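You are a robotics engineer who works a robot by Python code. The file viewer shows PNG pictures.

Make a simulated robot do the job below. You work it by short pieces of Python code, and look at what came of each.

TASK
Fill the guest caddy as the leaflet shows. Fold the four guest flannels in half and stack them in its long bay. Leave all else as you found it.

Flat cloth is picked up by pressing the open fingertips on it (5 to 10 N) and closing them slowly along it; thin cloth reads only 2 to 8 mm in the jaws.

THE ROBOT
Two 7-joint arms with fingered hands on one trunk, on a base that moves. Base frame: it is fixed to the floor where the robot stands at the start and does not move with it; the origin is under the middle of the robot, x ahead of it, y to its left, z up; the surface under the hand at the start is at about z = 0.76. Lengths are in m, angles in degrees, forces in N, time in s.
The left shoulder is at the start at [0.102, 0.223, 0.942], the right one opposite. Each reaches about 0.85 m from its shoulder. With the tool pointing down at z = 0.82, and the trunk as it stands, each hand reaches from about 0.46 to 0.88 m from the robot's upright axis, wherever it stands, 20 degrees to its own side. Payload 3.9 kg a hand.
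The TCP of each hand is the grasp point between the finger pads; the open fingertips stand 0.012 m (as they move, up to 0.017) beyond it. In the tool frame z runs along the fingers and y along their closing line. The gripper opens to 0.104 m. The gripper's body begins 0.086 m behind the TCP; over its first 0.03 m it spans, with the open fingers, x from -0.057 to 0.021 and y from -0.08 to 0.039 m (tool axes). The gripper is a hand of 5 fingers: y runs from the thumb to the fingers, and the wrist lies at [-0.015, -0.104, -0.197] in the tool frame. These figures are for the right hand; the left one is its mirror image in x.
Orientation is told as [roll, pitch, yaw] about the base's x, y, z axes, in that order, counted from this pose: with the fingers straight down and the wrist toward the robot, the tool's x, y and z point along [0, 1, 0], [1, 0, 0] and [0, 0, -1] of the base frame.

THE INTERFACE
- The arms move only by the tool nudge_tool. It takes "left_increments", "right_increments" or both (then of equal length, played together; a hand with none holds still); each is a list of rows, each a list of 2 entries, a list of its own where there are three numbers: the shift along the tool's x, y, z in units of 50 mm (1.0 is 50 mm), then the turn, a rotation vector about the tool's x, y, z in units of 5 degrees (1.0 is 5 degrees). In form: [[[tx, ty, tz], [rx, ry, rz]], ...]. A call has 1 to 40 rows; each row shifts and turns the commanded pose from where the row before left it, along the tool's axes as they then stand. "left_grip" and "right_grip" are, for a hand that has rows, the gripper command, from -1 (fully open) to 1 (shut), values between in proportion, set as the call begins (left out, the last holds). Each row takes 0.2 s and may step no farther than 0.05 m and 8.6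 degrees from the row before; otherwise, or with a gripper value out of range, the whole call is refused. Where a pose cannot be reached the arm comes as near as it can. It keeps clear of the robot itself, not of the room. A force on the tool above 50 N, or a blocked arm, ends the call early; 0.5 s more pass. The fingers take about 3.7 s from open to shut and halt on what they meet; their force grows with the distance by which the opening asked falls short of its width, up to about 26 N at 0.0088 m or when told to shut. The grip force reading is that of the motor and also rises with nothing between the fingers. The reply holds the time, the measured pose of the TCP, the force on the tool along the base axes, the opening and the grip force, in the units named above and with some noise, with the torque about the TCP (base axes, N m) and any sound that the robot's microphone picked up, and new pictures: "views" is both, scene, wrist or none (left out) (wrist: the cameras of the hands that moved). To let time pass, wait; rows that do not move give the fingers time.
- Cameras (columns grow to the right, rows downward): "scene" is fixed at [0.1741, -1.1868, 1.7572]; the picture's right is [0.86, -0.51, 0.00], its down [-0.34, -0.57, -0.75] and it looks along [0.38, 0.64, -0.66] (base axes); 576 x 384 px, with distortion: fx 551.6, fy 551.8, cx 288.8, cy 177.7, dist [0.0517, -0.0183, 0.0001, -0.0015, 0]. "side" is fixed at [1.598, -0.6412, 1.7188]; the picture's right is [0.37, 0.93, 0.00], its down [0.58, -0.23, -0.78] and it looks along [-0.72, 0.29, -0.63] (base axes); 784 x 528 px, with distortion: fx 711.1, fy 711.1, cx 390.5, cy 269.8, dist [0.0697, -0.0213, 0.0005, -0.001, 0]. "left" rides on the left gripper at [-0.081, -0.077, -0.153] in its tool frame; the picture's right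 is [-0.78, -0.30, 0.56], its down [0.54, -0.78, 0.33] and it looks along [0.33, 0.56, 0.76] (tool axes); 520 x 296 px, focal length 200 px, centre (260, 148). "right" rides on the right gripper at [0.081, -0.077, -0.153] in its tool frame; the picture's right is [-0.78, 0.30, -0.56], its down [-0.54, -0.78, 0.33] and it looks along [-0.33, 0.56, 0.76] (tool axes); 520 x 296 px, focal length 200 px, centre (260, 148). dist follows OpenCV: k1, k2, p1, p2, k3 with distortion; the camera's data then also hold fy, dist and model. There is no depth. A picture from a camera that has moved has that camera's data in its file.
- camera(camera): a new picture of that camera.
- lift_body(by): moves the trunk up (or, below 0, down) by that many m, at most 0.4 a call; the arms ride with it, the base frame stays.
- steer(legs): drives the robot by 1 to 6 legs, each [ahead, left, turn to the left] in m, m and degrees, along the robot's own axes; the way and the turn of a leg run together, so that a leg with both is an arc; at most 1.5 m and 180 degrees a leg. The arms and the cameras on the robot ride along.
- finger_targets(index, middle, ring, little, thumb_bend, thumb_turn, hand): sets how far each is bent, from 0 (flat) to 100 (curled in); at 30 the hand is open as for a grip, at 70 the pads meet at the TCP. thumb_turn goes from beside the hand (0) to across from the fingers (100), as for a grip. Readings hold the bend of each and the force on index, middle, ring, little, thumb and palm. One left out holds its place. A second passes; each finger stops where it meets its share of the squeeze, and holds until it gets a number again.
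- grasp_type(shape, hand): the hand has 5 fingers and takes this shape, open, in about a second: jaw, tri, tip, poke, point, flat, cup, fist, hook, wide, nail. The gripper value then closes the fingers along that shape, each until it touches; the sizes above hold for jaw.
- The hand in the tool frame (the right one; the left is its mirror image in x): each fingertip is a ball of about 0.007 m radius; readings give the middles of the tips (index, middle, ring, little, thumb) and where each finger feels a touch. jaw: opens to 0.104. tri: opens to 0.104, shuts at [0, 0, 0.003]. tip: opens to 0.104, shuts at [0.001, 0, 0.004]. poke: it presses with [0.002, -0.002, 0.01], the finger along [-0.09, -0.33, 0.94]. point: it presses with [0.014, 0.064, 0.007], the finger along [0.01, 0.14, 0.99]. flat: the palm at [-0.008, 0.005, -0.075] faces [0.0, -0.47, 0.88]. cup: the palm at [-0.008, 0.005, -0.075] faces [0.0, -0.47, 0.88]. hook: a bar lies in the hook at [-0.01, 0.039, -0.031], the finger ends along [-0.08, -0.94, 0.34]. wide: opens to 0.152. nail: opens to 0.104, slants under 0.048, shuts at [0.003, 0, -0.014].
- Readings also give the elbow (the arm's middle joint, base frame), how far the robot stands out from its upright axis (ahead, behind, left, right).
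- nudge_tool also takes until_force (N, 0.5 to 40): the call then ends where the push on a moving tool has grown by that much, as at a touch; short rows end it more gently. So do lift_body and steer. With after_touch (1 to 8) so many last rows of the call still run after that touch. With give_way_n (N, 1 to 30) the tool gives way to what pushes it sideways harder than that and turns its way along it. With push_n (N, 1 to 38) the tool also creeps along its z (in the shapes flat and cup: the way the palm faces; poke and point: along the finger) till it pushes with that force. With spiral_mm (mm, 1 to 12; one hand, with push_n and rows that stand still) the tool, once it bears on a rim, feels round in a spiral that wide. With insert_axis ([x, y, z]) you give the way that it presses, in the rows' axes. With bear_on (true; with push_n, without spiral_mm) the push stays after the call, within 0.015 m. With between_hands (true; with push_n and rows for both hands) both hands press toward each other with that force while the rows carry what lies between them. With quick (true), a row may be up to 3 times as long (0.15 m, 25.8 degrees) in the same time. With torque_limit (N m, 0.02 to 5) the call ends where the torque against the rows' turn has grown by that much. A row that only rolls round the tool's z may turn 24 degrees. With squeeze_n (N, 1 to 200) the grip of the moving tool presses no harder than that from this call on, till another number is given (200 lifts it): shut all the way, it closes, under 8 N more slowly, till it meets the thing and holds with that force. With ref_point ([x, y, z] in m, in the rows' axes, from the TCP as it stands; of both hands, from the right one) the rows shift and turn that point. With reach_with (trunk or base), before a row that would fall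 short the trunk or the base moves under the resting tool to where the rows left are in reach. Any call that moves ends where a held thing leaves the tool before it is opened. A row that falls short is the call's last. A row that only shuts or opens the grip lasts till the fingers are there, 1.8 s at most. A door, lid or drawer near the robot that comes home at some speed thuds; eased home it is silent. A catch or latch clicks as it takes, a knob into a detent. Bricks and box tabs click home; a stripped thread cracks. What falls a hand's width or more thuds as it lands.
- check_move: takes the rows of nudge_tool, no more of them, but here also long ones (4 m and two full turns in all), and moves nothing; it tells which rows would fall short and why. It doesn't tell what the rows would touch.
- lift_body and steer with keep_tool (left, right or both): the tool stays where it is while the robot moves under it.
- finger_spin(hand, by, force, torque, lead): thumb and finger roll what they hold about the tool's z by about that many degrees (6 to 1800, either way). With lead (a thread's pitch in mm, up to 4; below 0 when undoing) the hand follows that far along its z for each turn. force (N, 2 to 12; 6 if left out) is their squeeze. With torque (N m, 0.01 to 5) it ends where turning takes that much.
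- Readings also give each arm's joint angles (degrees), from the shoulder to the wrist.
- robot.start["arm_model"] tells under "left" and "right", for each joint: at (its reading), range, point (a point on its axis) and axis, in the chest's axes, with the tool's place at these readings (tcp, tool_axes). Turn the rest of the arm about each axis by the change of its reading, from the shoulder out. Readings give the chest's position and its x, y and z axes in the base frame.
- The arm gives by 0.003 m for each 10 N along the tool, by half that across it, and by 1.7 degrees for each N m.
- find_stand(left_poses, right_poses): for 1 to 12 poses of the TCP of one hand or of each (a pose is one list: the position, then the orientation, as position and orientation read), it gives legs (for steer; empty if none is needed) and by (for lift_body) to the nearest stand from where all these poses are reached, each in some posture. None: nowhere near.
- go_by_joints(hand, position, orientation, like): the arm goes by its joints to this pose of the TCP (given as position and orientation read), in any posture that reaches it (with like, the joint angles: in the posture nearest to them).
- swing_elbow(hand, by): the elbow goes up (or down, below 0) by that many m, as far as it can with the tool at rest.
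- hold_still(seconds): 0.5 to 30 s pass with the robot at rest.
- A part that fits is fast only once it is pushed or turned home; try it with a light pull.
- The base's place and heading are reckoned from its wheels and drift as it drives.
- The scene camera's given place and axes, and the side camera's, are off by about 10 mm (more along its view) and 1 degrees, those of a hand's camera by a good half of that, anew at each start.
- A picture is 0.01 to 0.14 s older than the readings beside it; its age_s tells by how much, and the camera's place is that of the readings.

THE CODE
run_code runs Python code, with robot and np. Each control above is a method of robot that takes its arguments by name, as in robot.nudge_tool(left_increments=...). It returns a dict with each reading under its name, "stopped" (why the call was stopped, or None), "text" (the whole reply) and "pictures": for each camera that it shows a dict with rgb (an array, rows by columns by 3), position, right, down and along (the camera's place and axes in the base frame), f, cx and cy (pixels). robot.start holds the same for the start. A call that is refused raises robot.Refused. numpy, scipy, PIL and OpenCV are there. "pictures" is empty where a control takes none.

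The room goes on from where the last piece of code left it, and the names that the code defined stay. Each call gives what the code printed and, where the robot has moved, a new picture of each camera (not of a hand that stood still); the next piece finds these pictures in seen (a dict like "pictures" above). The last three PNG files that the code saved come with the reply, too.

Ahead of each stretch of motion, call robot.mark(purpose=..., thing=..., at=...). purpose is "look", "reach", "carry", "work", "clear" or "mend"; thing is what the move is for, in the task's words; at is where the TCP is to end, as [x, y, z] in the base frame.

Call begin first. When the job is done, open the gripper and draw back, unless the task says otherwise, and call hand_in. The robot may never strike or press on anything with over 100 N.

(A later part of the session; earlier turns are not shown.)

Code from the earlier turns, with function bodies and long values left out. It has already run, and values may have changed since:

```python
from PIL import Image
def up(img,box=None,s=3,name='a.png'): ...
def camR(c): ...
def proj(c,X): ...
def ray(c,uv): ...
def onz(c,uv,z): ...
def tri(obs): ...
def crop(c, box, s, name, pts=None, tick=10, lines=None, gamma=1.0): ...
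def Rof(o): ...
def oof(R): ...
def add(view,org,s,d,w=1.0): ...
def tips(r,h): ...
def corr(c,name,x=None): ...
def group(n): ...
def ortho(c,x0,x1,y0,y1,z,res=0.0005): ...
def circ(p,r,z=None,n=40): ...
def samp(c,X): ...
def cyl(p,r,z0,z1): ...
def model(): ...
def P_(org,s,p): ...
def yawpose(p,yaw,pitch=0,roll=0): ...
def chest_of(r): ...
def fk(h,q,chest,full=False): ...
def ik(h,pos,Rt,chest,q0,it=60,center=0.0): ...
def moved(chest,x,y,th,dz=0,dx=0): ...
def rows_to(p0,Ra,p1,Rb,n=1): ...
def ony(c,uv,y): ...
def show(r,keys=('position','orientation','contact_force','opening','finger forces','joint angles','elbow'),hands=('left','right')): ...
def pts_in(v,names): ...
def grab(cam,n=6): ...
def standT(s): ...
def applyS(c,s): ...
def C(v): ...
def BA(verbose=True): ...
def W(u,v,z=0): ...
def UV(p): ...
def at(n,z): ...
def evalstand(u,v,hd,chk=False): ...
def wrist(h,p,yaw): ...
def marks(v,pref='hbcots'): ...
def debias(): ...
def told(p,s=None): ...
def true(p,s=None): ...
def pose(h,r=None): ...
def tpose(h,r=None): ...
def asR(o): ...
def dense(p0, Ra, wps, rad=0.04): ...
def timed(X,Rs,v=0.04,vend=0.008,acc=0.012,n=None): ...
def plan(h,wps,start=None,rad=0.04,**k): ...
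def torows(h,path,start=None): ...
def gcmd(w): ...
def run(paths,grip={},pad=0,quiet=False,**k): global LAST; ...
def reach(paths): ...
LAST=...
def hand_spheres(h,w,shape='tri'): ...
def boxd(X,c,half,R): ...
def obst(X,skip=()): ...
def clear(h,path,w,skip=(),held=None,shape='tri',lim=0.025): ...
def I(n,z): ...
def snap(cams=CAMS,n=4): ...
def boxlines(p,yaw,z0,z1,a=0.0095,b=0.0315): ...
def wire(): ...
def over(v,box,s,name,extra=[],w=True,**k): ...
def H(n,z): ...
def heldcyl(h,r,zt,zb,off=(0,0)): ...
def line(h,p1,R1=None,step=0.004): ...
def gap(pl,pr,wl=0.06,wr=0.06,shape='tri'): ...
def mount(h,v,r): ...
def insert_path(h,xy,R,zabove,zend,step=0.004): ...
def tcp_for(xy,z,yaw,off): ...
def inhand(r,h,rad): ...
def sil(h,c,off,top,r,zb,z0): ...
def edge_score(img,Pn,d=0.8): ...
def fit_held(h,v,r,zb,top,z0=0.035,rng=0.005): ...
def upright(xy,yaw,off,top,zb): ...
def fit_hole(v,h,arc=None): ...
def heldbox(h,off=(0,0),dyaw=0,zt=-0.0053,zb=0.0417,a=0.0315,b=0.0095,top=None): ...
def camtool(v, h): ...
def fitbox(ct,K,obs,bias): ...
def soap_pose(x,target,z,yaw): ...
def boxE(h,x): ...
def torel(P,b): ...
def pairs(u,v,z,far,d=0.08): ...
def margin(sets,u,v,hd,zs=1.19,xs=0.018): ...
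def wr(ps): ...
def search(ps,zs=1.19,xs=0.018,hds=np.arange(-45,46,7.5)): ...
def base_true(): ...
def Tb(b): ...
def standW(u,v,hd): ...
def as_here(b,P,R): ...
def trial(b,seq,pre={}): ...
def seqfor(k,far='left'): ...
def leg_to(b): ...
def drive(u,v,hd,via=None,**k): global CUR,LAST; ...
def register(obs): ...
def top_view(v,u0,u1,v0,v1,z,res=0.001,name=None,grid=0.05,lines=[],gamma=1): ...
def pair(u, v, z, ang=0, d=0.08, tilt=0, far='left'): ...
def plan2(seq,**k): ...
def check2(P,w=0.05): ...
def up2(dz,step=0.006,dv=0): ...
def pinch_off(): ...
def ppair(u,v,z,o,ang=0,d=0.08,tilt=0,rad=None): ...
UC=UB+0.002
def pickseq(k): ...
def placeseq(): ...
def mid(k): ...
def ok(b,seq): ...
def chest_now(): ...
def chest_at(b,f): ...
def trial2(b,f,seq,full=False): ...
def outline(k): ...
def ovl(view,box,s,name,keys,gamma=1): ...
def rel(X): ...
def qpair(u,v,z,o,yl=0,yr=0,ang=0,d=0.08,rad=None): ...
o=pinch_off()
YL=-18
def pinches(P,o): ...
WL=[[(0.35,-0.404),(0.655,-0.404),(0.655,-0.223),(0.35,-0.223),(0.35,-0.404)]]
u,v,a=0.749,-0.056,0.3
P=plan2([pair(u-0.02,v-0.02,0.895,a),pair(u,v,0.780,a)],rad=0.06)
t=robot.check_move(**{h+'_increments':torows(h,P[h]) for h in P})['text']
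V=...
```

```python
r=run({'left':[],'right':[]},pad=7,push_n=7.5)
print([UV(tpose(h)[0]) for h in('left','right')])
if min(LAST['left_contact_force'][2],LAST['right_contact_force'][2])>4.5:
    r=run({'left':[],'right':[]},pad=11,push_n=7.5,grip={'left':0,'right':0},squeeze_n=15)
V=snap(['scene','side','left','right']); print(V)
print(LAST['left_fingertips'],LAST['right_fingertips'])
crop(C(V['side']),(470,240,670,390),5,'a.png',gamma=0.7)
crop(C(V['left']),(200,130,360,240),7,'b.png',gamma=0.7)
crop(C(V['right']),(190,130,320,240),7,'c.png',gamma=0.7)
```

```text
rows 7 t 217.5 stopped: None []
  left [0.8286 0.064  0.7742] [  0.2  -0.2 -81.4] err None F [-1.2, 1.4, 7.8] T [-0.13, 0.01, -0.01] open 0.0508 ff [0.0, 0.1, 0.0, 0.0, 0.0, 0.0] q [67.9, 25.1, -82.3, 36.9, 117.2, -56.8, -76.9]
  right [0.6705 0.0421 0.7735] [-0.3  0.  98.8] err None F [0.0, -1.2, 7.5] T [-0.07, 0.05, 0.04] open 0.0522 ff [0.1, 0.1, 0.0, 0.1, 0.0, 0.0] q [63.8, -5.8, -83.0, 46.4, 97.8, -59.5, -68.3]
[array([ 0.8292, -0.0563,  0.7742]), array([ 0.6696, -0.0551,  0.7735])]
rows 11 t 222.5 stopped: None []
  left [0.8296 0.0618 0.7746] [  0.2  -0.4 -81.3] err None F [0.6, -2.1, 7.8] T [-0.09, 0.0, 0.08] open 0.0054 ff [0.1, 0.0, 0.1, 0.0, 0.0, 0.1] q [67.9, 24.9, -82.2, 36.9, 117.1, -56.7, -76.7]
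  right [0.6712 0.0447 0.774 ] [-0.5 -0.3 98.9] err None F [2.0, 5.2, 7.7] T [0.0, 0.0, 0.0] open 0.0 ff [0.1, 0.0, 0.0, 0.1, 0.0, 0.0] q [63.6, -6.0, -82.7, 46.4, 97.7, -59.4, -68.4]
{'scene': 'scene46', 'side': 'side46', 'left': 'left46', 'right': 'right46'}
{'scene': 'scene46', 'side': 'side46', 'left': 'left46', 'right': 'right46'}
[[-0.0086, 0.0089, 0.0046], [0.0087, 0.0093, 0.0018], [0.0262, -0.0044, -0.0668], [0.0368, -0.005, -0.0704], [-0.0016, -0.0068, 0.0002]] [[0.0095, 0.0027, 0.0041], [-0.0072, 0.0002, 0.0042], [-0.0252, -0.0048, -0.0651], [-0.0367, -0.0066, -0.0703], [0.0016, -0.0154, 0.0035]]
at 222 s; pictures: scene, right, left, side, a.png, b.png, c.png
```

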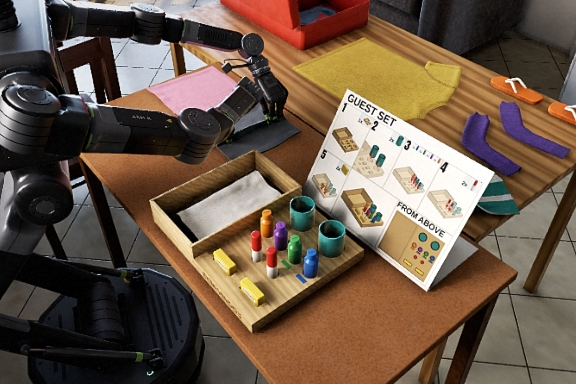

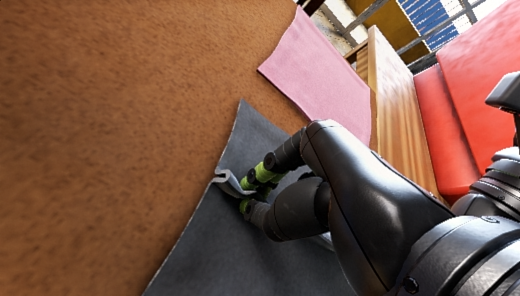

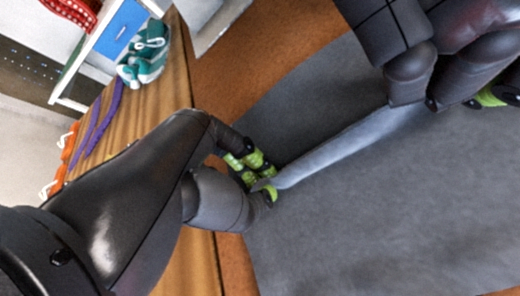

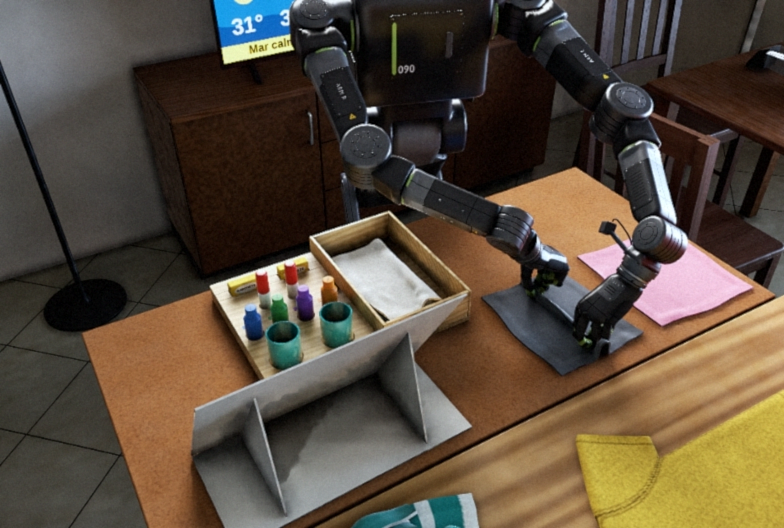

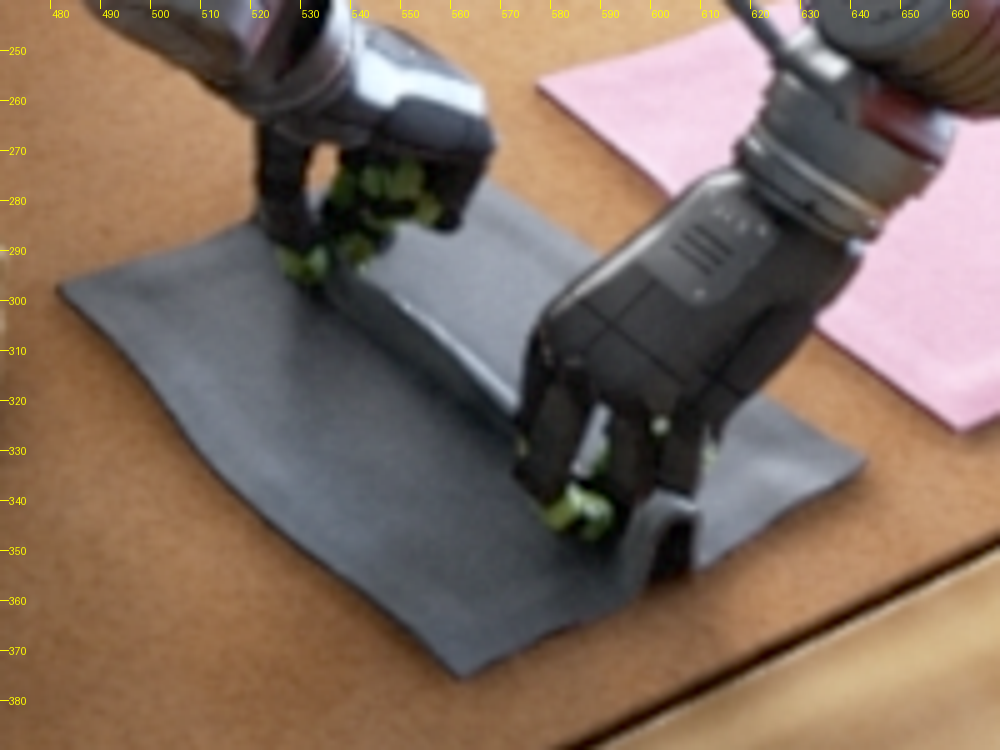

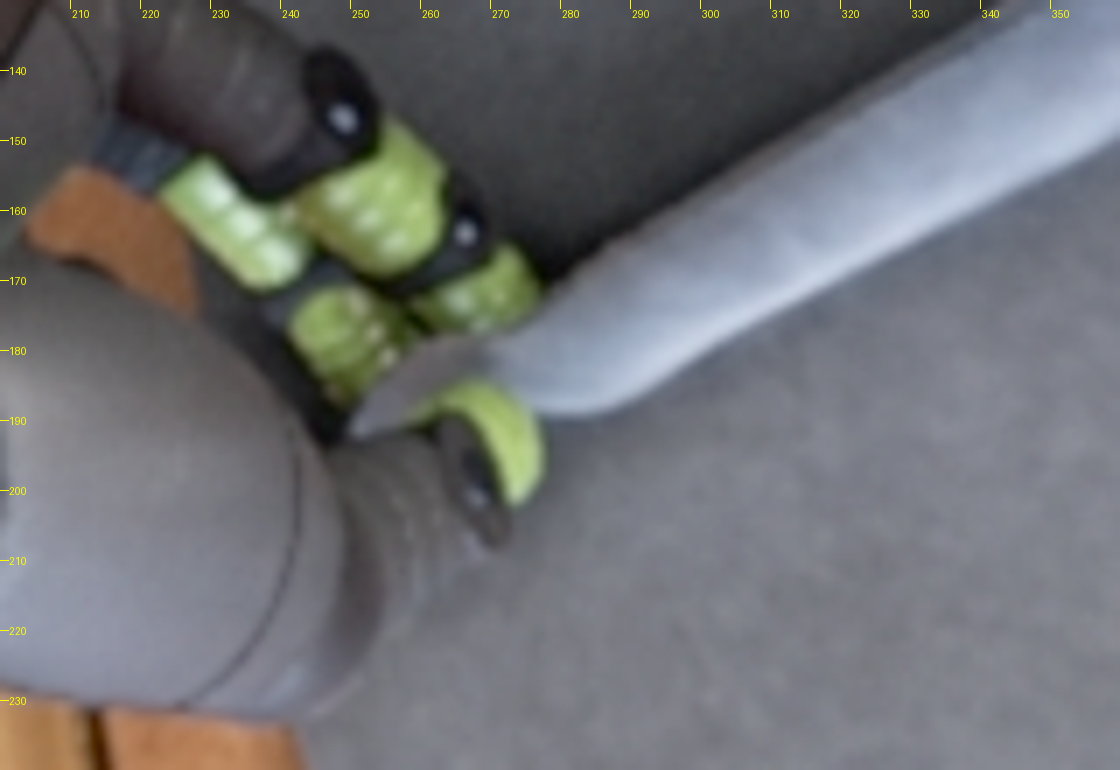

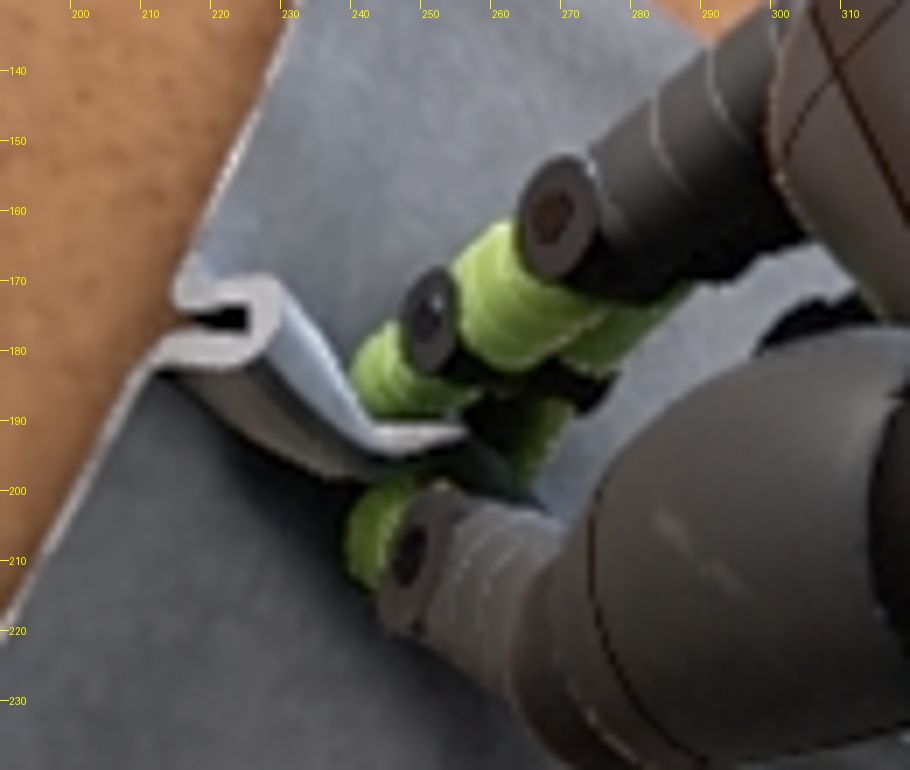

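```python
robot.mark(purpose="work",thing="grey flannel",at=[float(x) for x in W(u,v,0.965)])
P=plan2([pair(u,v,0.92,a),pair(u-0.03,v-0.01,0.975,a)],v=0.02,acc=0.002,rad=0.03)
# gentle first rows
P0=up2(0.015,0.005); P={h:P0[h]+[q for q in P[h] if q[0][2]>P0[h][-1][0][2]+0.004] for h in P}
print([round(q[0][2],3) for q in P['left']],len(P['left']),len(P['right']))
reach(P)
r=run(P)
V=snap(['scene','side','left','right']); print(V)
crop(C(V['side']),(480,160,680,340),5,'a.png',gamma=0.7)
crop(C(V['left']),(220,80,520,280),3.5,'b.png',gamma=0.7)
crop(C(V['right']),(150,140,350,280),5,'c.png',gamma=0.7)
```

```text
[np.float64(0.778), np.float64(0.782), np.float64(0.786), np.float64(0.79), np.float64(0.797), np.float64(0.811), np.float64(0.827), np.float64(0.844), np.float64(0.861), np.float64(0.877), np.float64(0.893), np.float64(0.907), np.float64(0.92), np.float64(0.932), np.float64(0.942), np.float64(0.952), np.float64(0.96), np.float64(0.968), np.float64(0.975)] 19 19
n 19 ['every row is in reach']
rows 19 t 226.7 stopped: None []
  left [0.7989 0.0518 0.9714] [ -0.2   0.3 -81.3] err [-1.2  1.4 -3.6] F [-0.8, -0.1, 0.0] T [-0.02, 0.0, 0.02] open 0.0052 ff [0.0, 0.1, 0.0, 0.1, 0.1, 0.1] q [86.9, 39.7, -85.5, 69.7, 112.4, -63.8, -48.0]
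  right [0.6419 0.0244 0.9704] [ 0.4  0.2 98.4] err [ 0.  -2.1 -4.6] F [1.0, 0.0, -0.2] T [0.04, 0.04, 0.04] open 0.0 ff [0.1, 0.0, 0.0, 0.0, 0.1, 0.0] q [82.5, 6.4, -80.8, 76.5, 103.6, -67.7, -42.8]
{'scene': 'scene47', 'side': 'side47', 'left': 'left47', 'right': 'right47'}
{'scene': 'scene47', 'side': 'side47', 'left': 'left47', 'right': 'right47'}
at 227 s; pictures: scene, right, left, side, a.png, b.png, c.png
```

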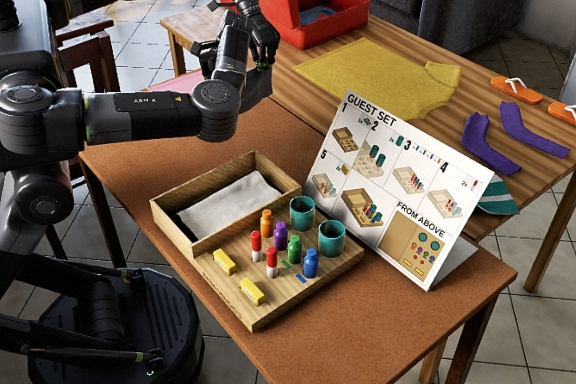

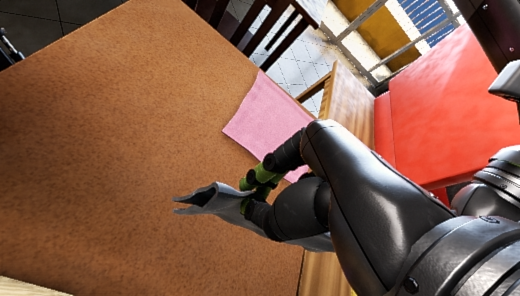

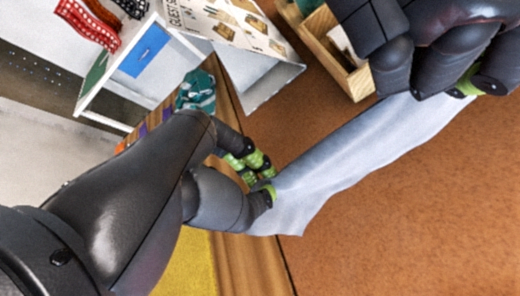

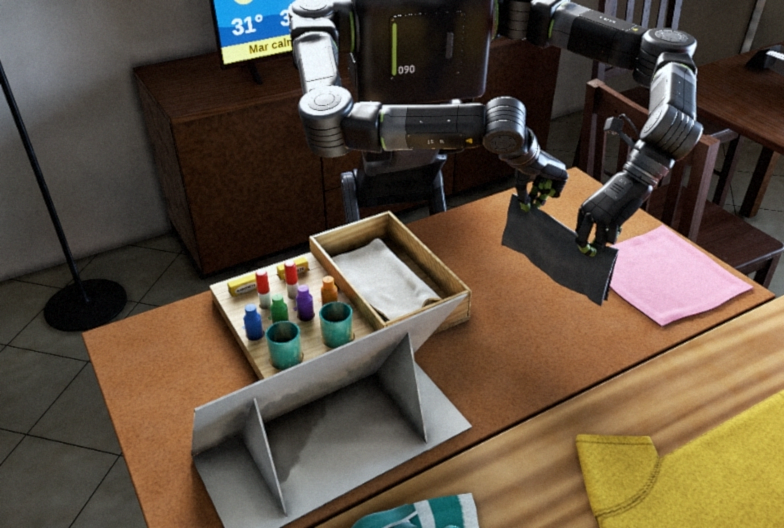

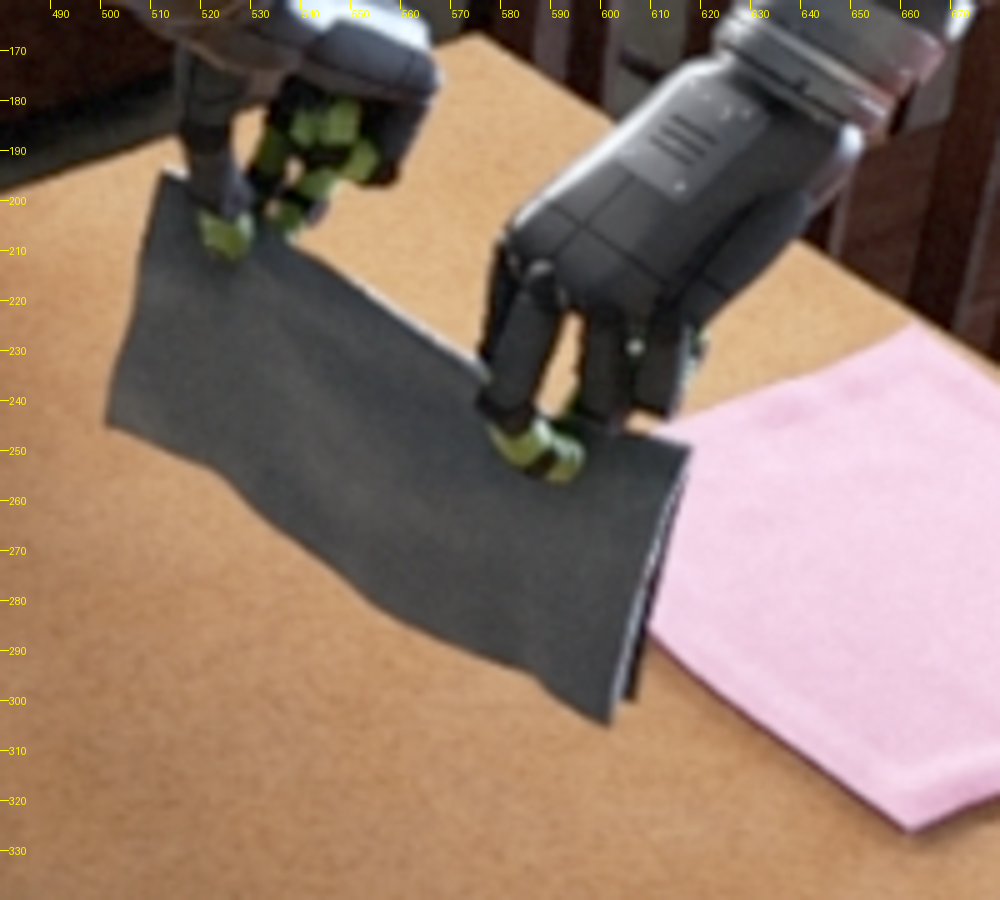

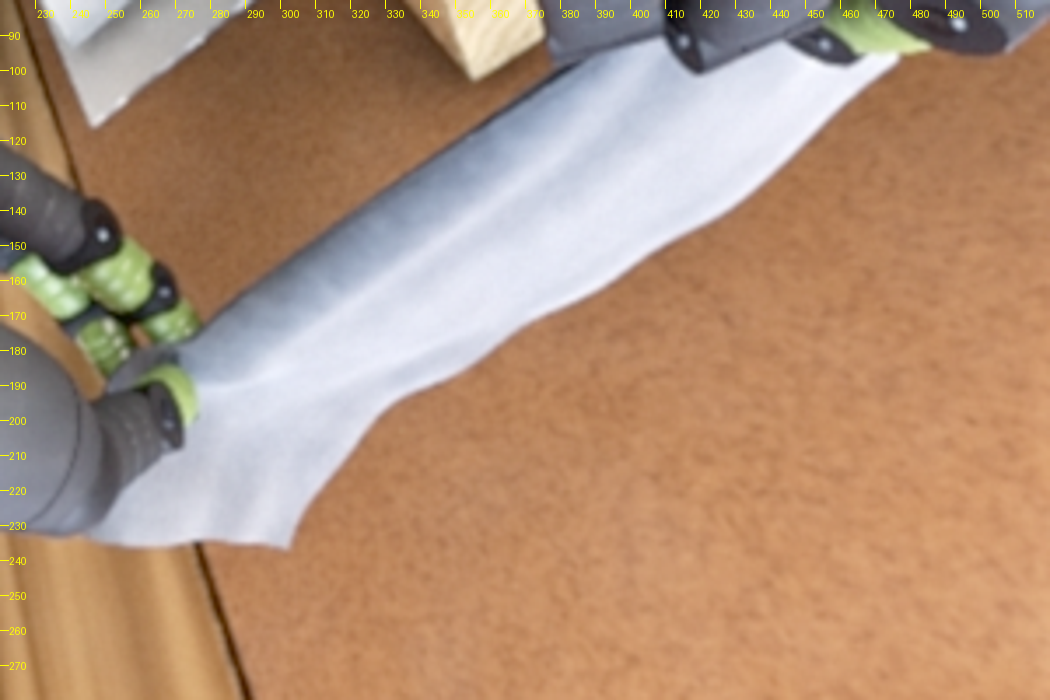

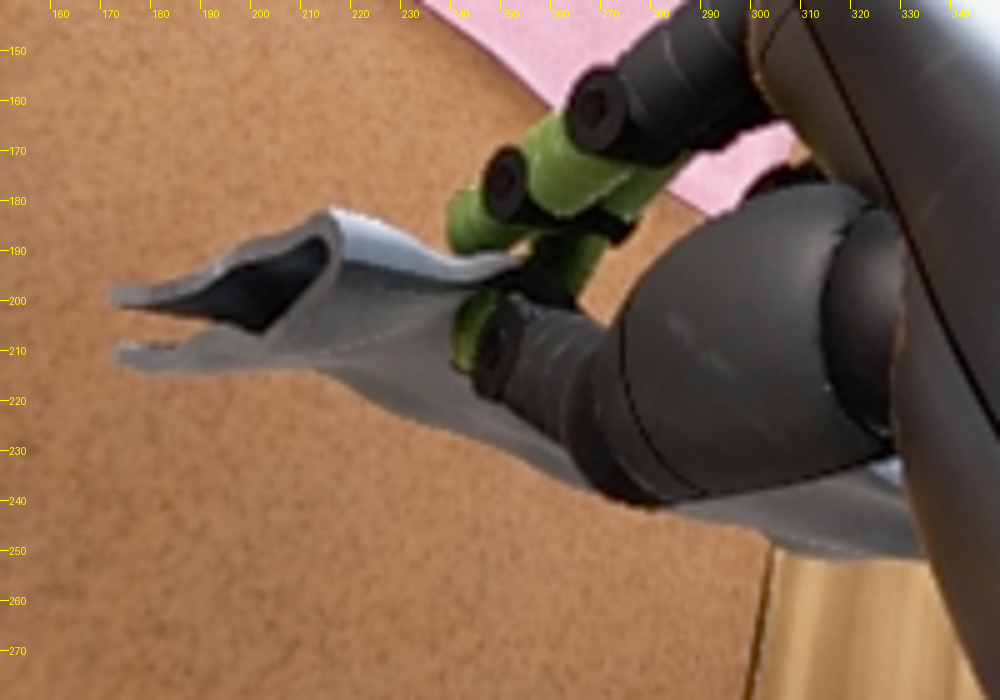

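```python
print(rel(tri([(C('side47'),np.array((501,244.5))),(C('right47'),np.array((172.5,211)))])), rel(tri([(C('side47'),np.array((607,300))),(C('left47'),np.array((302.5,236.5)))])))
zb=tpose('left')[0][2]-0.11
print('left layer',[rel(onz(C('left47'),np.array(p),zb))[:2].tolist() for p in [(302.5,236.5),(308,224),(330,196),(353,186),(372,171),(400,155),(430,138),(476,97)]])
print('right layer',[rel(onz(C('side47'),np.array(p),zb))[:2].tolist() for p in [(501,244.5),(523,254),(540,270),(558,282),(586,295),(602,305)]])
o=pinch_off(); print(o, LAST['right_fingertips'])
print('pinch spacing',np.linalg.norm((tpose('left')[0]+tpose('left')[1]@[0,o['left'],0])-(tpose('right')[0]+tpose('right')[1]@[0,o['right'],0])))
# stack heights
print('near right corner',UV(tri([(C('right44'),np.array((132,289.5))),(C('scene45'),np.array((197,240)))])))
print('near fold corner',UV(tri([(C('right44'),np.array((193,181))),(C('side44'),np.array((378,238)))])))
crop(C('scene47'),(160,140,310,260),7,'a.png',gamma=0.7)
```

```text
[-0.1245 -0.0285 -0.1116] [ 0.1094  0.0328 -0.1158]
left layer [[0.1077, 0.0344], [0.0939, 0.0239], [0.0514, 0.0059], [0.021, 0.0082], [-0.0065, 0.0031], [-0.0405, 0.0021], [-0.0735, 0.0013], [-0.1295, -0.0131]]
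right layer [[-0.1226, -0.0312], [-0.0746, -0.0141], [-0.0178, -0.0193], [0.0279, -0.0146], [0.0833, 0.0034], [0.1189, 0.0082]]
{'left': np.float64(0.0011500000000000004), 'right': np.float64(-0.0073)} [[0.0111, 0.0014, 0.0039], [-0.0072, 0.0002, 0.0042], [-0.0252, -0.0048, -0.0651], [-0.0367, -0.0066, -0.0703], [0.0016, -0.0154, 0.0035]]
pinch spacing 0.15968233922137653
near right corner [ 0.3767 -0.3815  0.8122]
near fold corner [ 0.3817 -0.2661  0.8042]
at 227 s; pictures: a.png
```

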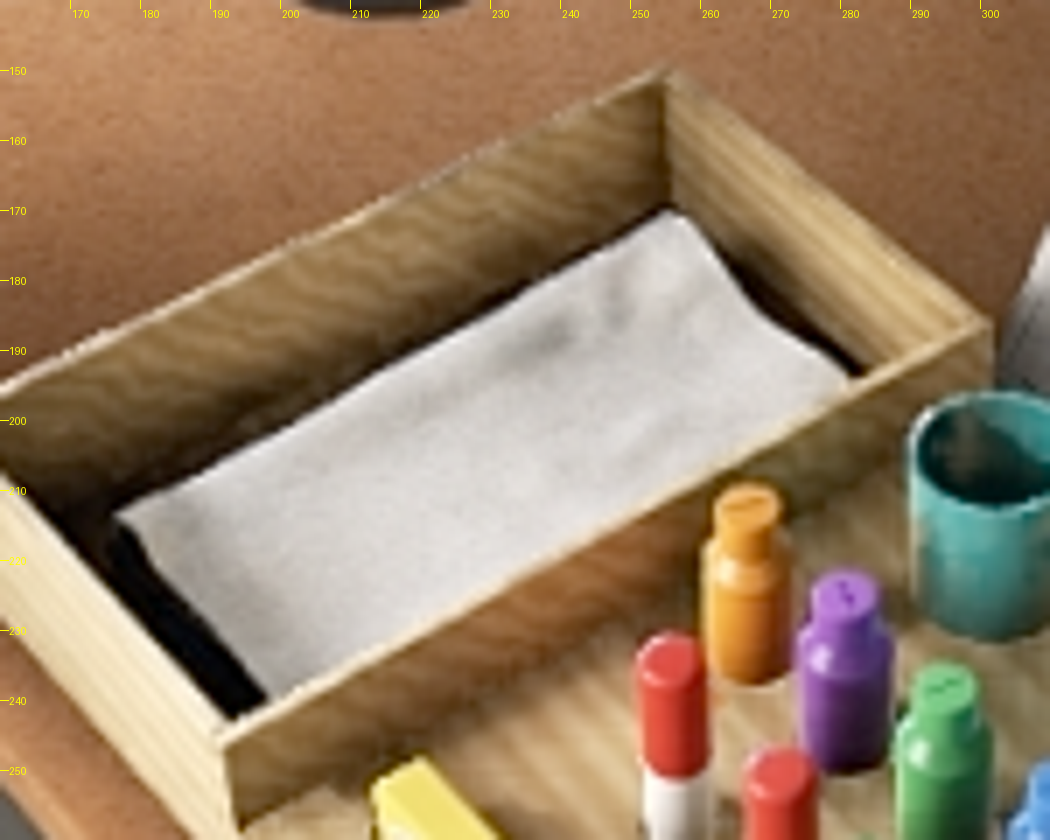

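```python
YL,YR=-13,-6; U3=UC-0.001
carry=[qpair(U3+0.01,-0.21,0.98,o,YL,YR,rad=0.1),qpair(U3,-0.366,0.976,o,YL,YR,rad=0.025),qpair(U3,-0.378,0.938,o,YL,YR,rad=0.02),qpair(U3,-0.393,0.911,o,YL,YR)]
P=plan2(carry,v=0.025,acc=0.005,vend=0.005)
check2(P,0.01)
A,B=pinches(P,o); sp=np.linalg.norm(A-B,axis=1); print(sp.min(),sp.max())
lay=[qpair(U3,-0.390,0.900,o,YL,YR),qpair(U3,-0.358,0.887,o,YL,YR),qpair(U3,-0.32,0.86,o,YL,YR),qpair(U3,-0.293,0.834,o,YL*0.8,YR*0.8),qpair(U3,-0.279,0.820,o,YL*0.6,YR*0.6)]
for h in('left','right'): clear(h,[s[h] for s in lay],0.028,skip=('table',))
t=robot.check_move(**{h+'_increments':torows(h,P[h]+[s[h] for s in lay]) for h in P})['text']; print(t[:200])
if 'every row is in reach' in t and sp.max()<0.163:
    robot.mark(purpose="carry",thing="grey flannel",at=[float(x) for x in W(U3,-0.279,0.82)])
    r=run(P)
    V=snap(['scene','side','left','right']); print(V)
    crop(C(V['side']),(290,190,490,350),5,'a.png',gamma=0.7)
    crop(C(V['left']),(180,20,520,296),3,'b.png',gamma=0.8)
    crop(C(V['right']),(80,100,380,296),3.3,'c.png',gamma=0.7)
```

```text
left clear {} of 23
right clear {} of 23
hand gap 0.055 0
n 23 ['every row is in reach']
0.1597758678070543 0.16126462868578997
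left clear {'wallL': (10, 4)} of 5
right clear {'wallL': (5, 4)} of 5
every row is in reach
left fingertips at the last pose, as now bent (base frame): [[0.606, -0.201, 0.813], [0.624, -0.201, 0.816], [0.64, -0.188, 0.884], [0.651, -0.187, 0.888], [0.612, -0.185, 0.817]
rows 23 t 233.2 stopped: None []
  left [ 0.6334 -0.3025  0.9089] [  0.    0.1 -94.9] err [-0.8  1.  -2.1] F [-0.6, -0.1, 0.1] T [-0.01, -0.01, 0.03] open 0.0052 ff [0.0, 0.1, 0.0, 0.0, 0.0, 0.0] q [82.5, -3.9, -92.6, 62.3, 97.4, -49.4, -24.5]
  right [ 0.4766 -0.3211  0.9111] [ 0.1  0.4 92.6] err [ 1.1 -0.6  0.1] F [0.7, 0.5, 0.1] T [-0.06, 0.03, 0.04] open 0.0 ff [0.1, 0.0, 0.0, 0.0, 0.1, 0.0] q [69.3, 72.7, -80.1, 116.9, 112.6, -65.5, -67.5]
{'scene': 'scene48', 'side': 'side48', 'left': 'left48', 'right': 'right48'}
{'scene': 'scene48', 'side': 'side48', 'left': 'left48', 'right': 'right48'}
at 234 s; pictures: scene, right, left, side, a.png, b.png, c.png
```

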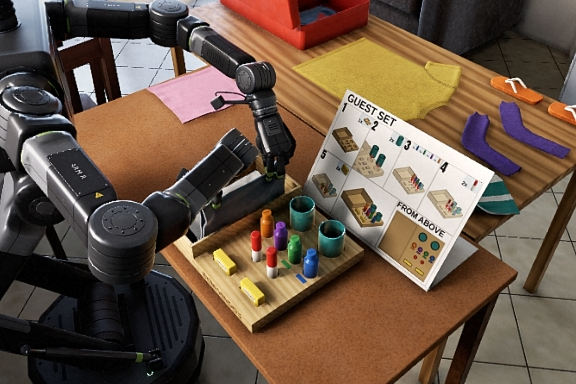

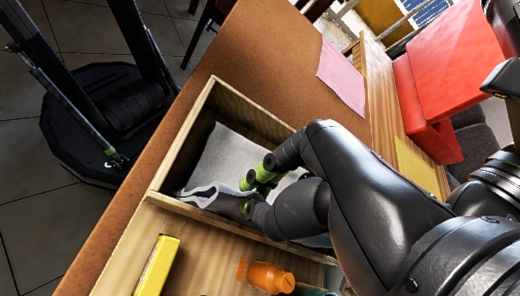

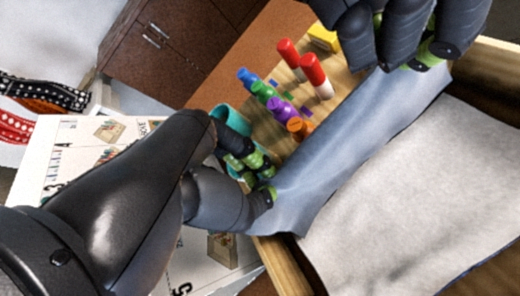

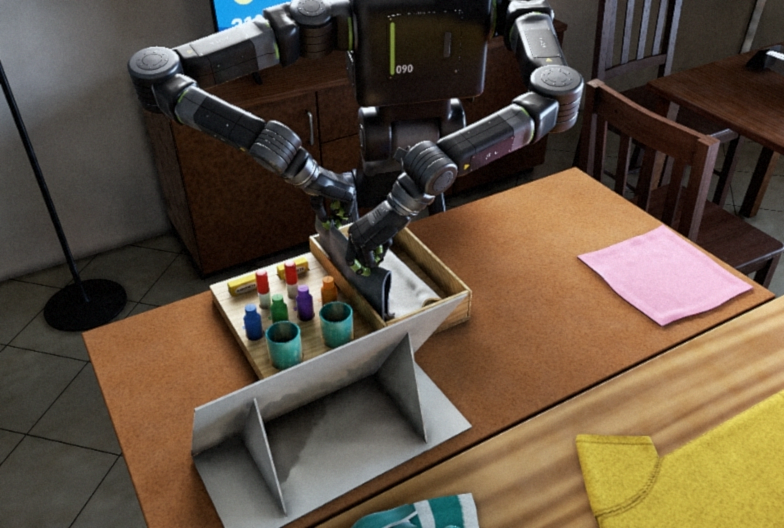

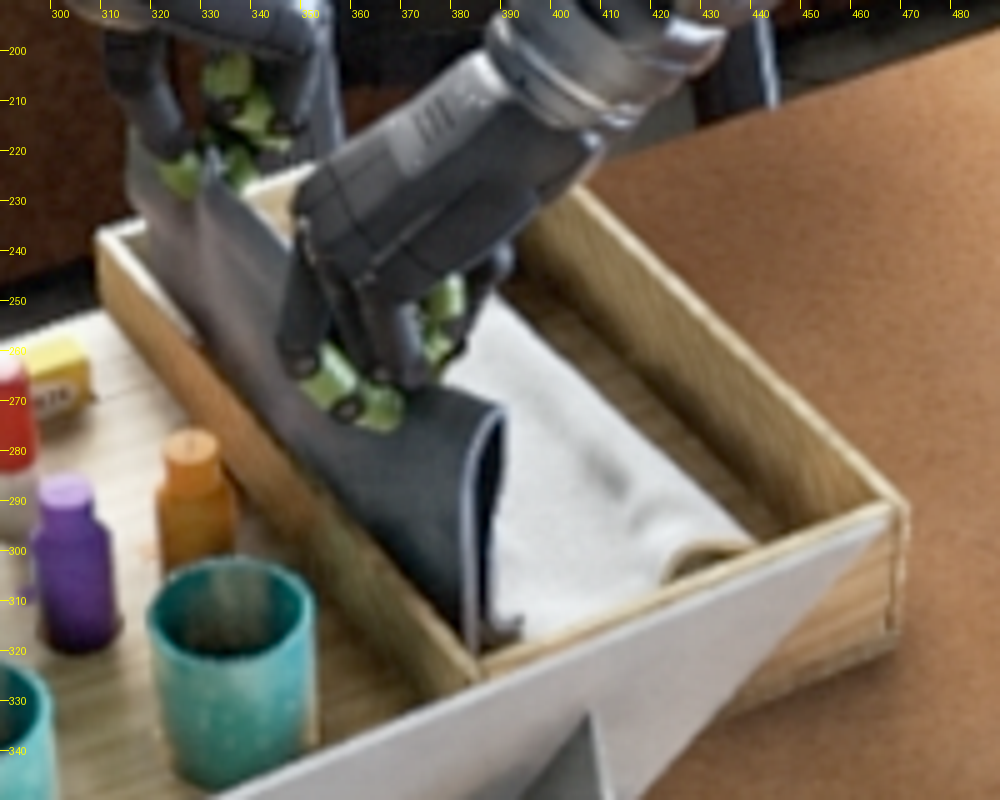

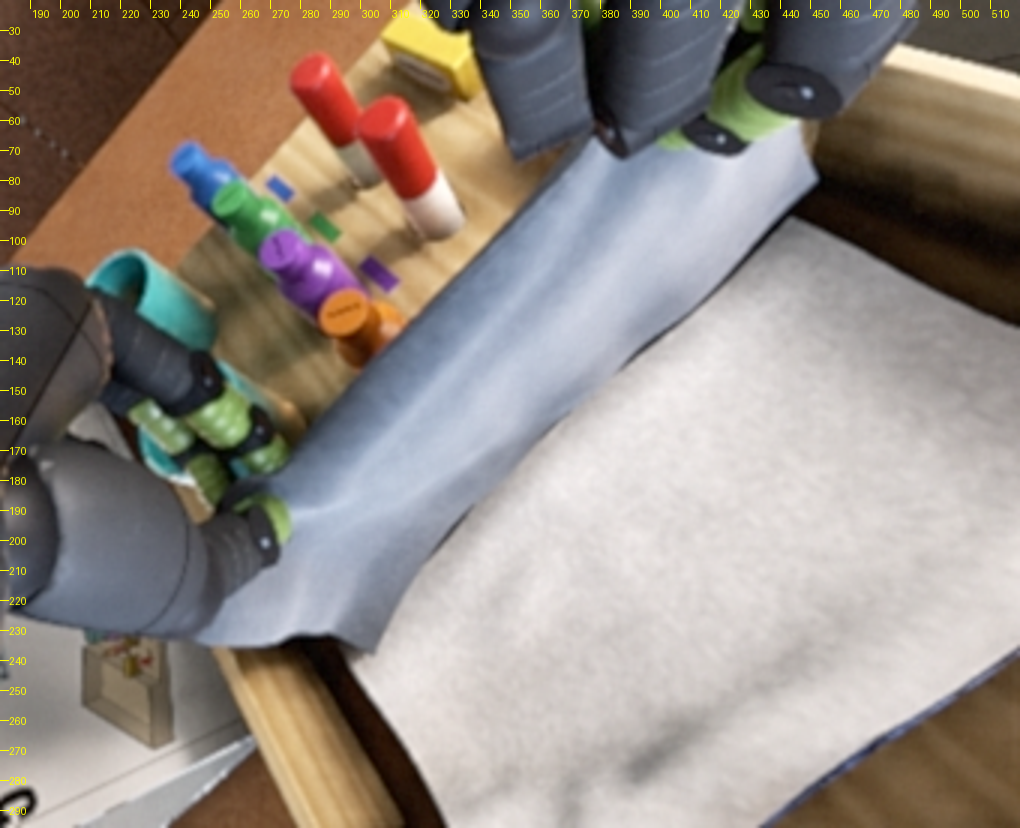

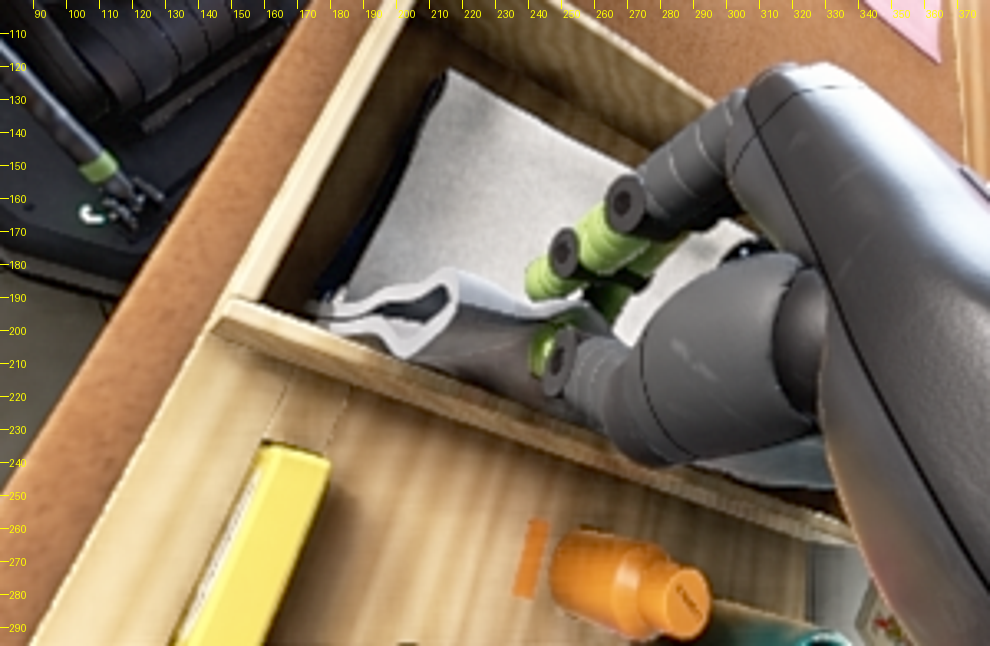

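```python
print(UV(tri([(C('side48'),np.array((394,314.5))),(C('left48'),np.array((304.5,237.5)))])), UV(tri([(C('right48'),np.array((177,191))),(C('left48'),np.array((452.5,79)))])))
lay=[qpair(U3,-0.383,0.902,o,YL,YR),qpair(U3,-0.354,0.887,o,YL,YR),qpair(U3,-0.32,0.862,o,YL,YR),qpair(U3,-0.293,0.835,o,YL*0.8,YR*0.8),qpair(U3,-0.281,0.821,o,YL*0.6,YR*0.6)]
P=plan2(lay,v=0.010,rad=0.015)
check2(P,0.026)
r=run(P)
V=snap(['scene','side','left','right']); print(V)
crop(C(V['side']),(290,190,490,350),5,'a.png',gamma=0.7)
top_view(V['left'],0.32,0.69,-0.44,-0.19,0.794,0.0004,'b.png',lines=WL,gamma=0.7)
crop(C(V['right']),(80,100,380,296),3.3,'c.png',gamma=0.6)
```

```text
[ 0.6145 -0.3606  0.8027] [ 0.3729 -0.3882  0.8058]
left clear {'wallL': (12, 14)} of 15
right clear {'wallL': (7, 14)} of 15
hand gap 0.061 14
n 15 ['every row is in reach']
rows 15 t 237.5 stopped: None []
  left [ 0.6177 -0.1932  0.8214] [  0.    0.2 -89.5] err [-0.2 -0.5  0.4] F [-0.9, -0.5, 0.1] T [0.03, -0.03, 0.03] open 0.0052 ff [0.1, 0.0, 0.1, 0.0, 0.0, 0.1] q [77.5, 14.6, -101.9, 84.4, 84.2, -37.1, -10.9]
  right [ 0.4589 -0.209   0.8215] [-0.2  0.  94.6] err [-0.1  0.7  0.5] F [0.8, 0.3, 0.1] T [-0.04, 0.0, 0.03] open 0.0 ff [0.0, 0.0, 0.1, 0.0, 0.1, 0.0] q [61.3, 57.5, -89.1, 120.3, 91.8, -50.5, -51.8]
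{'scene': 'scene49', 'side': 'side49', 'left': 'left49', 'right': 'right49'}
{'scene': 'scene49', 'side': 'side49', 'left': 'left49', 'right': 'right49'}
at 237 s; pictures: scene, right, left, side, a.png, b.png, c.png
```

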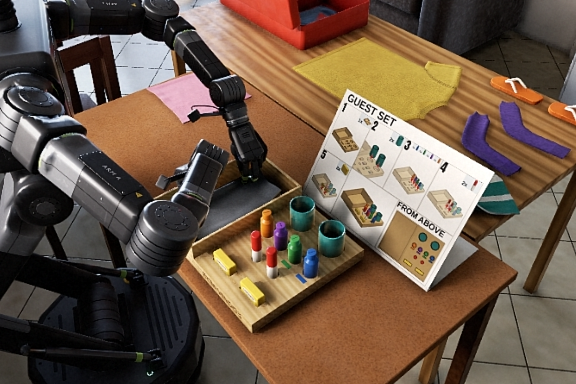

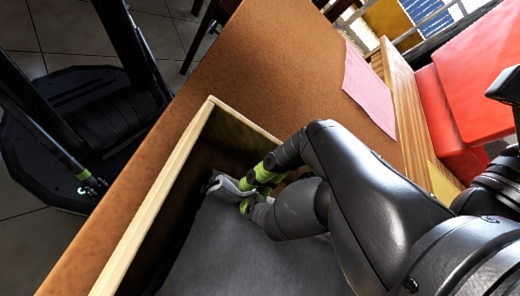

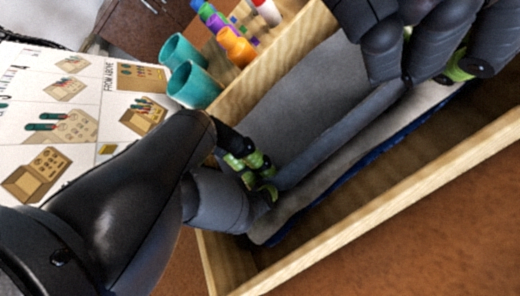

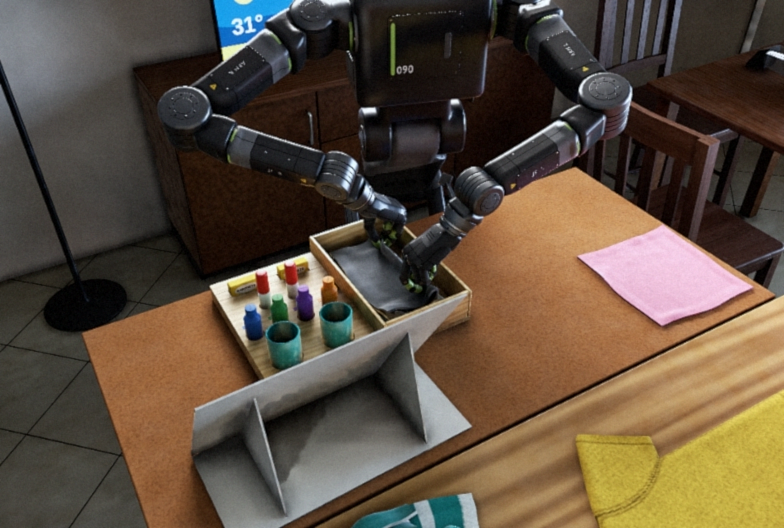

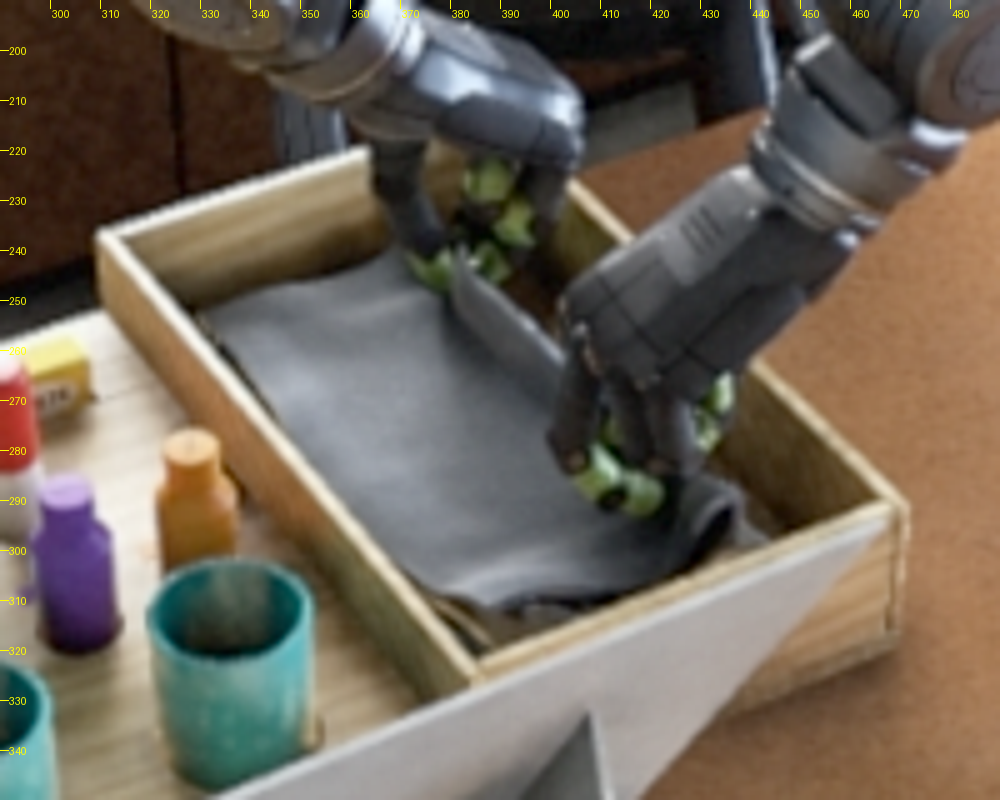

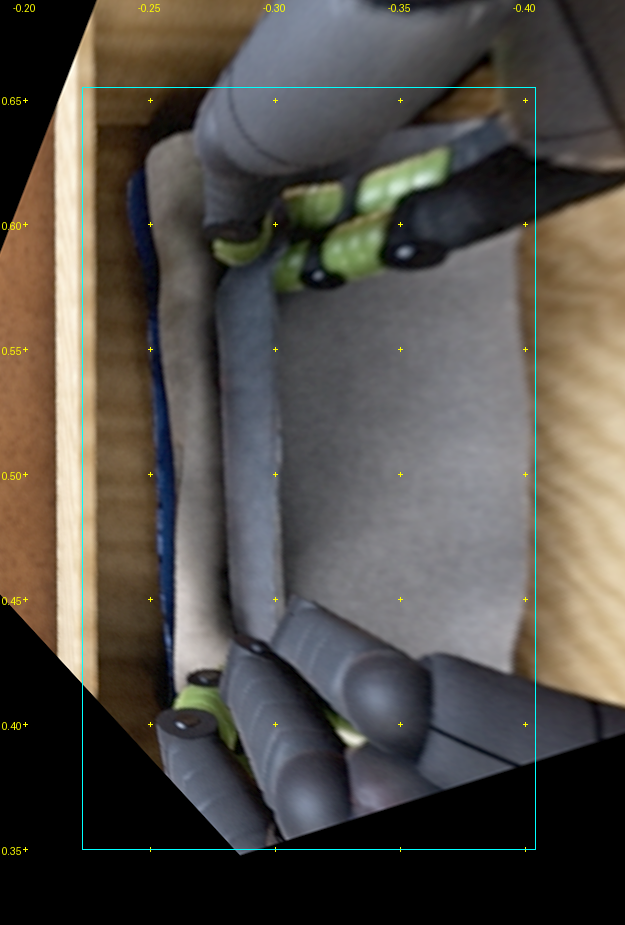

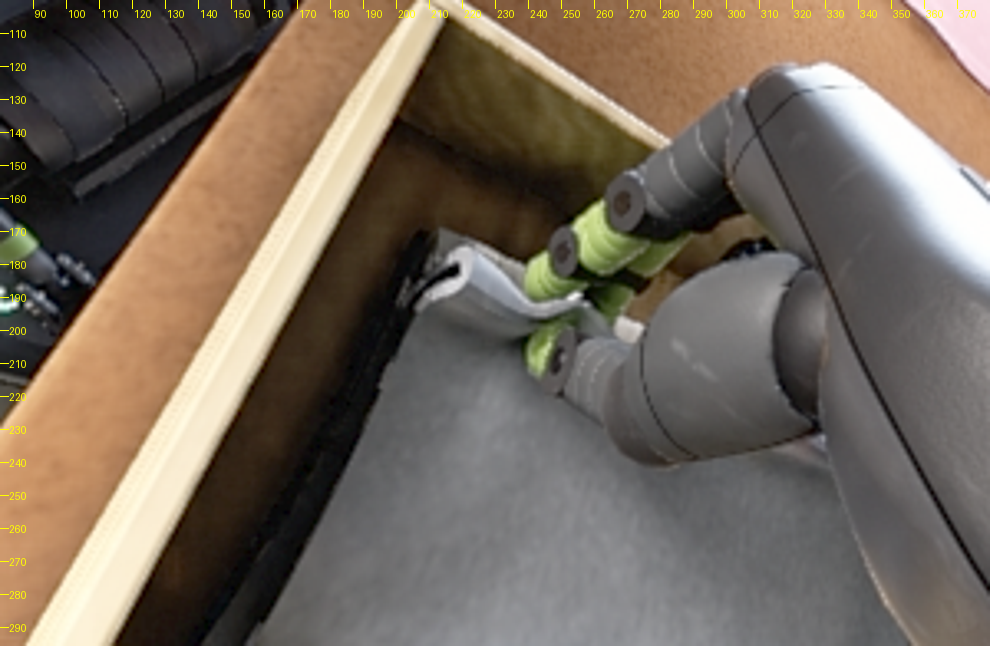

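```python
def avg(cam,n=6):
    ims=[robot.camera(camera=cam)['pictures'][cam]['rgb'].astype(float) for _ in range(n)]
    return np.mean(ims,axis=0)
def zoom(img,box,s,name,gamma=0.6):
    x0,y0,x1,y1=box; a=(255*(img[y0:y1,x0:x1]/255.)**gamma).astype(np.uint8)
    Image.fromarray(a).resize((int((x1-x0)*s),int((y1-y0)*s)),Image.LANCZOS).save(name)
sd=avg('side'); zoom(sd,(360,280,450,335),12,'a.png',0.5)
sc=avg('scene'); zoom(sc,(225,160,305,215),12,'b.png',0.5)
lf=avg('left'); zoom(lf,(190,90,310,260),6,'c.png',0.5)
```

```text
at 237 s; pictures: a.png, b.png, c.png
```

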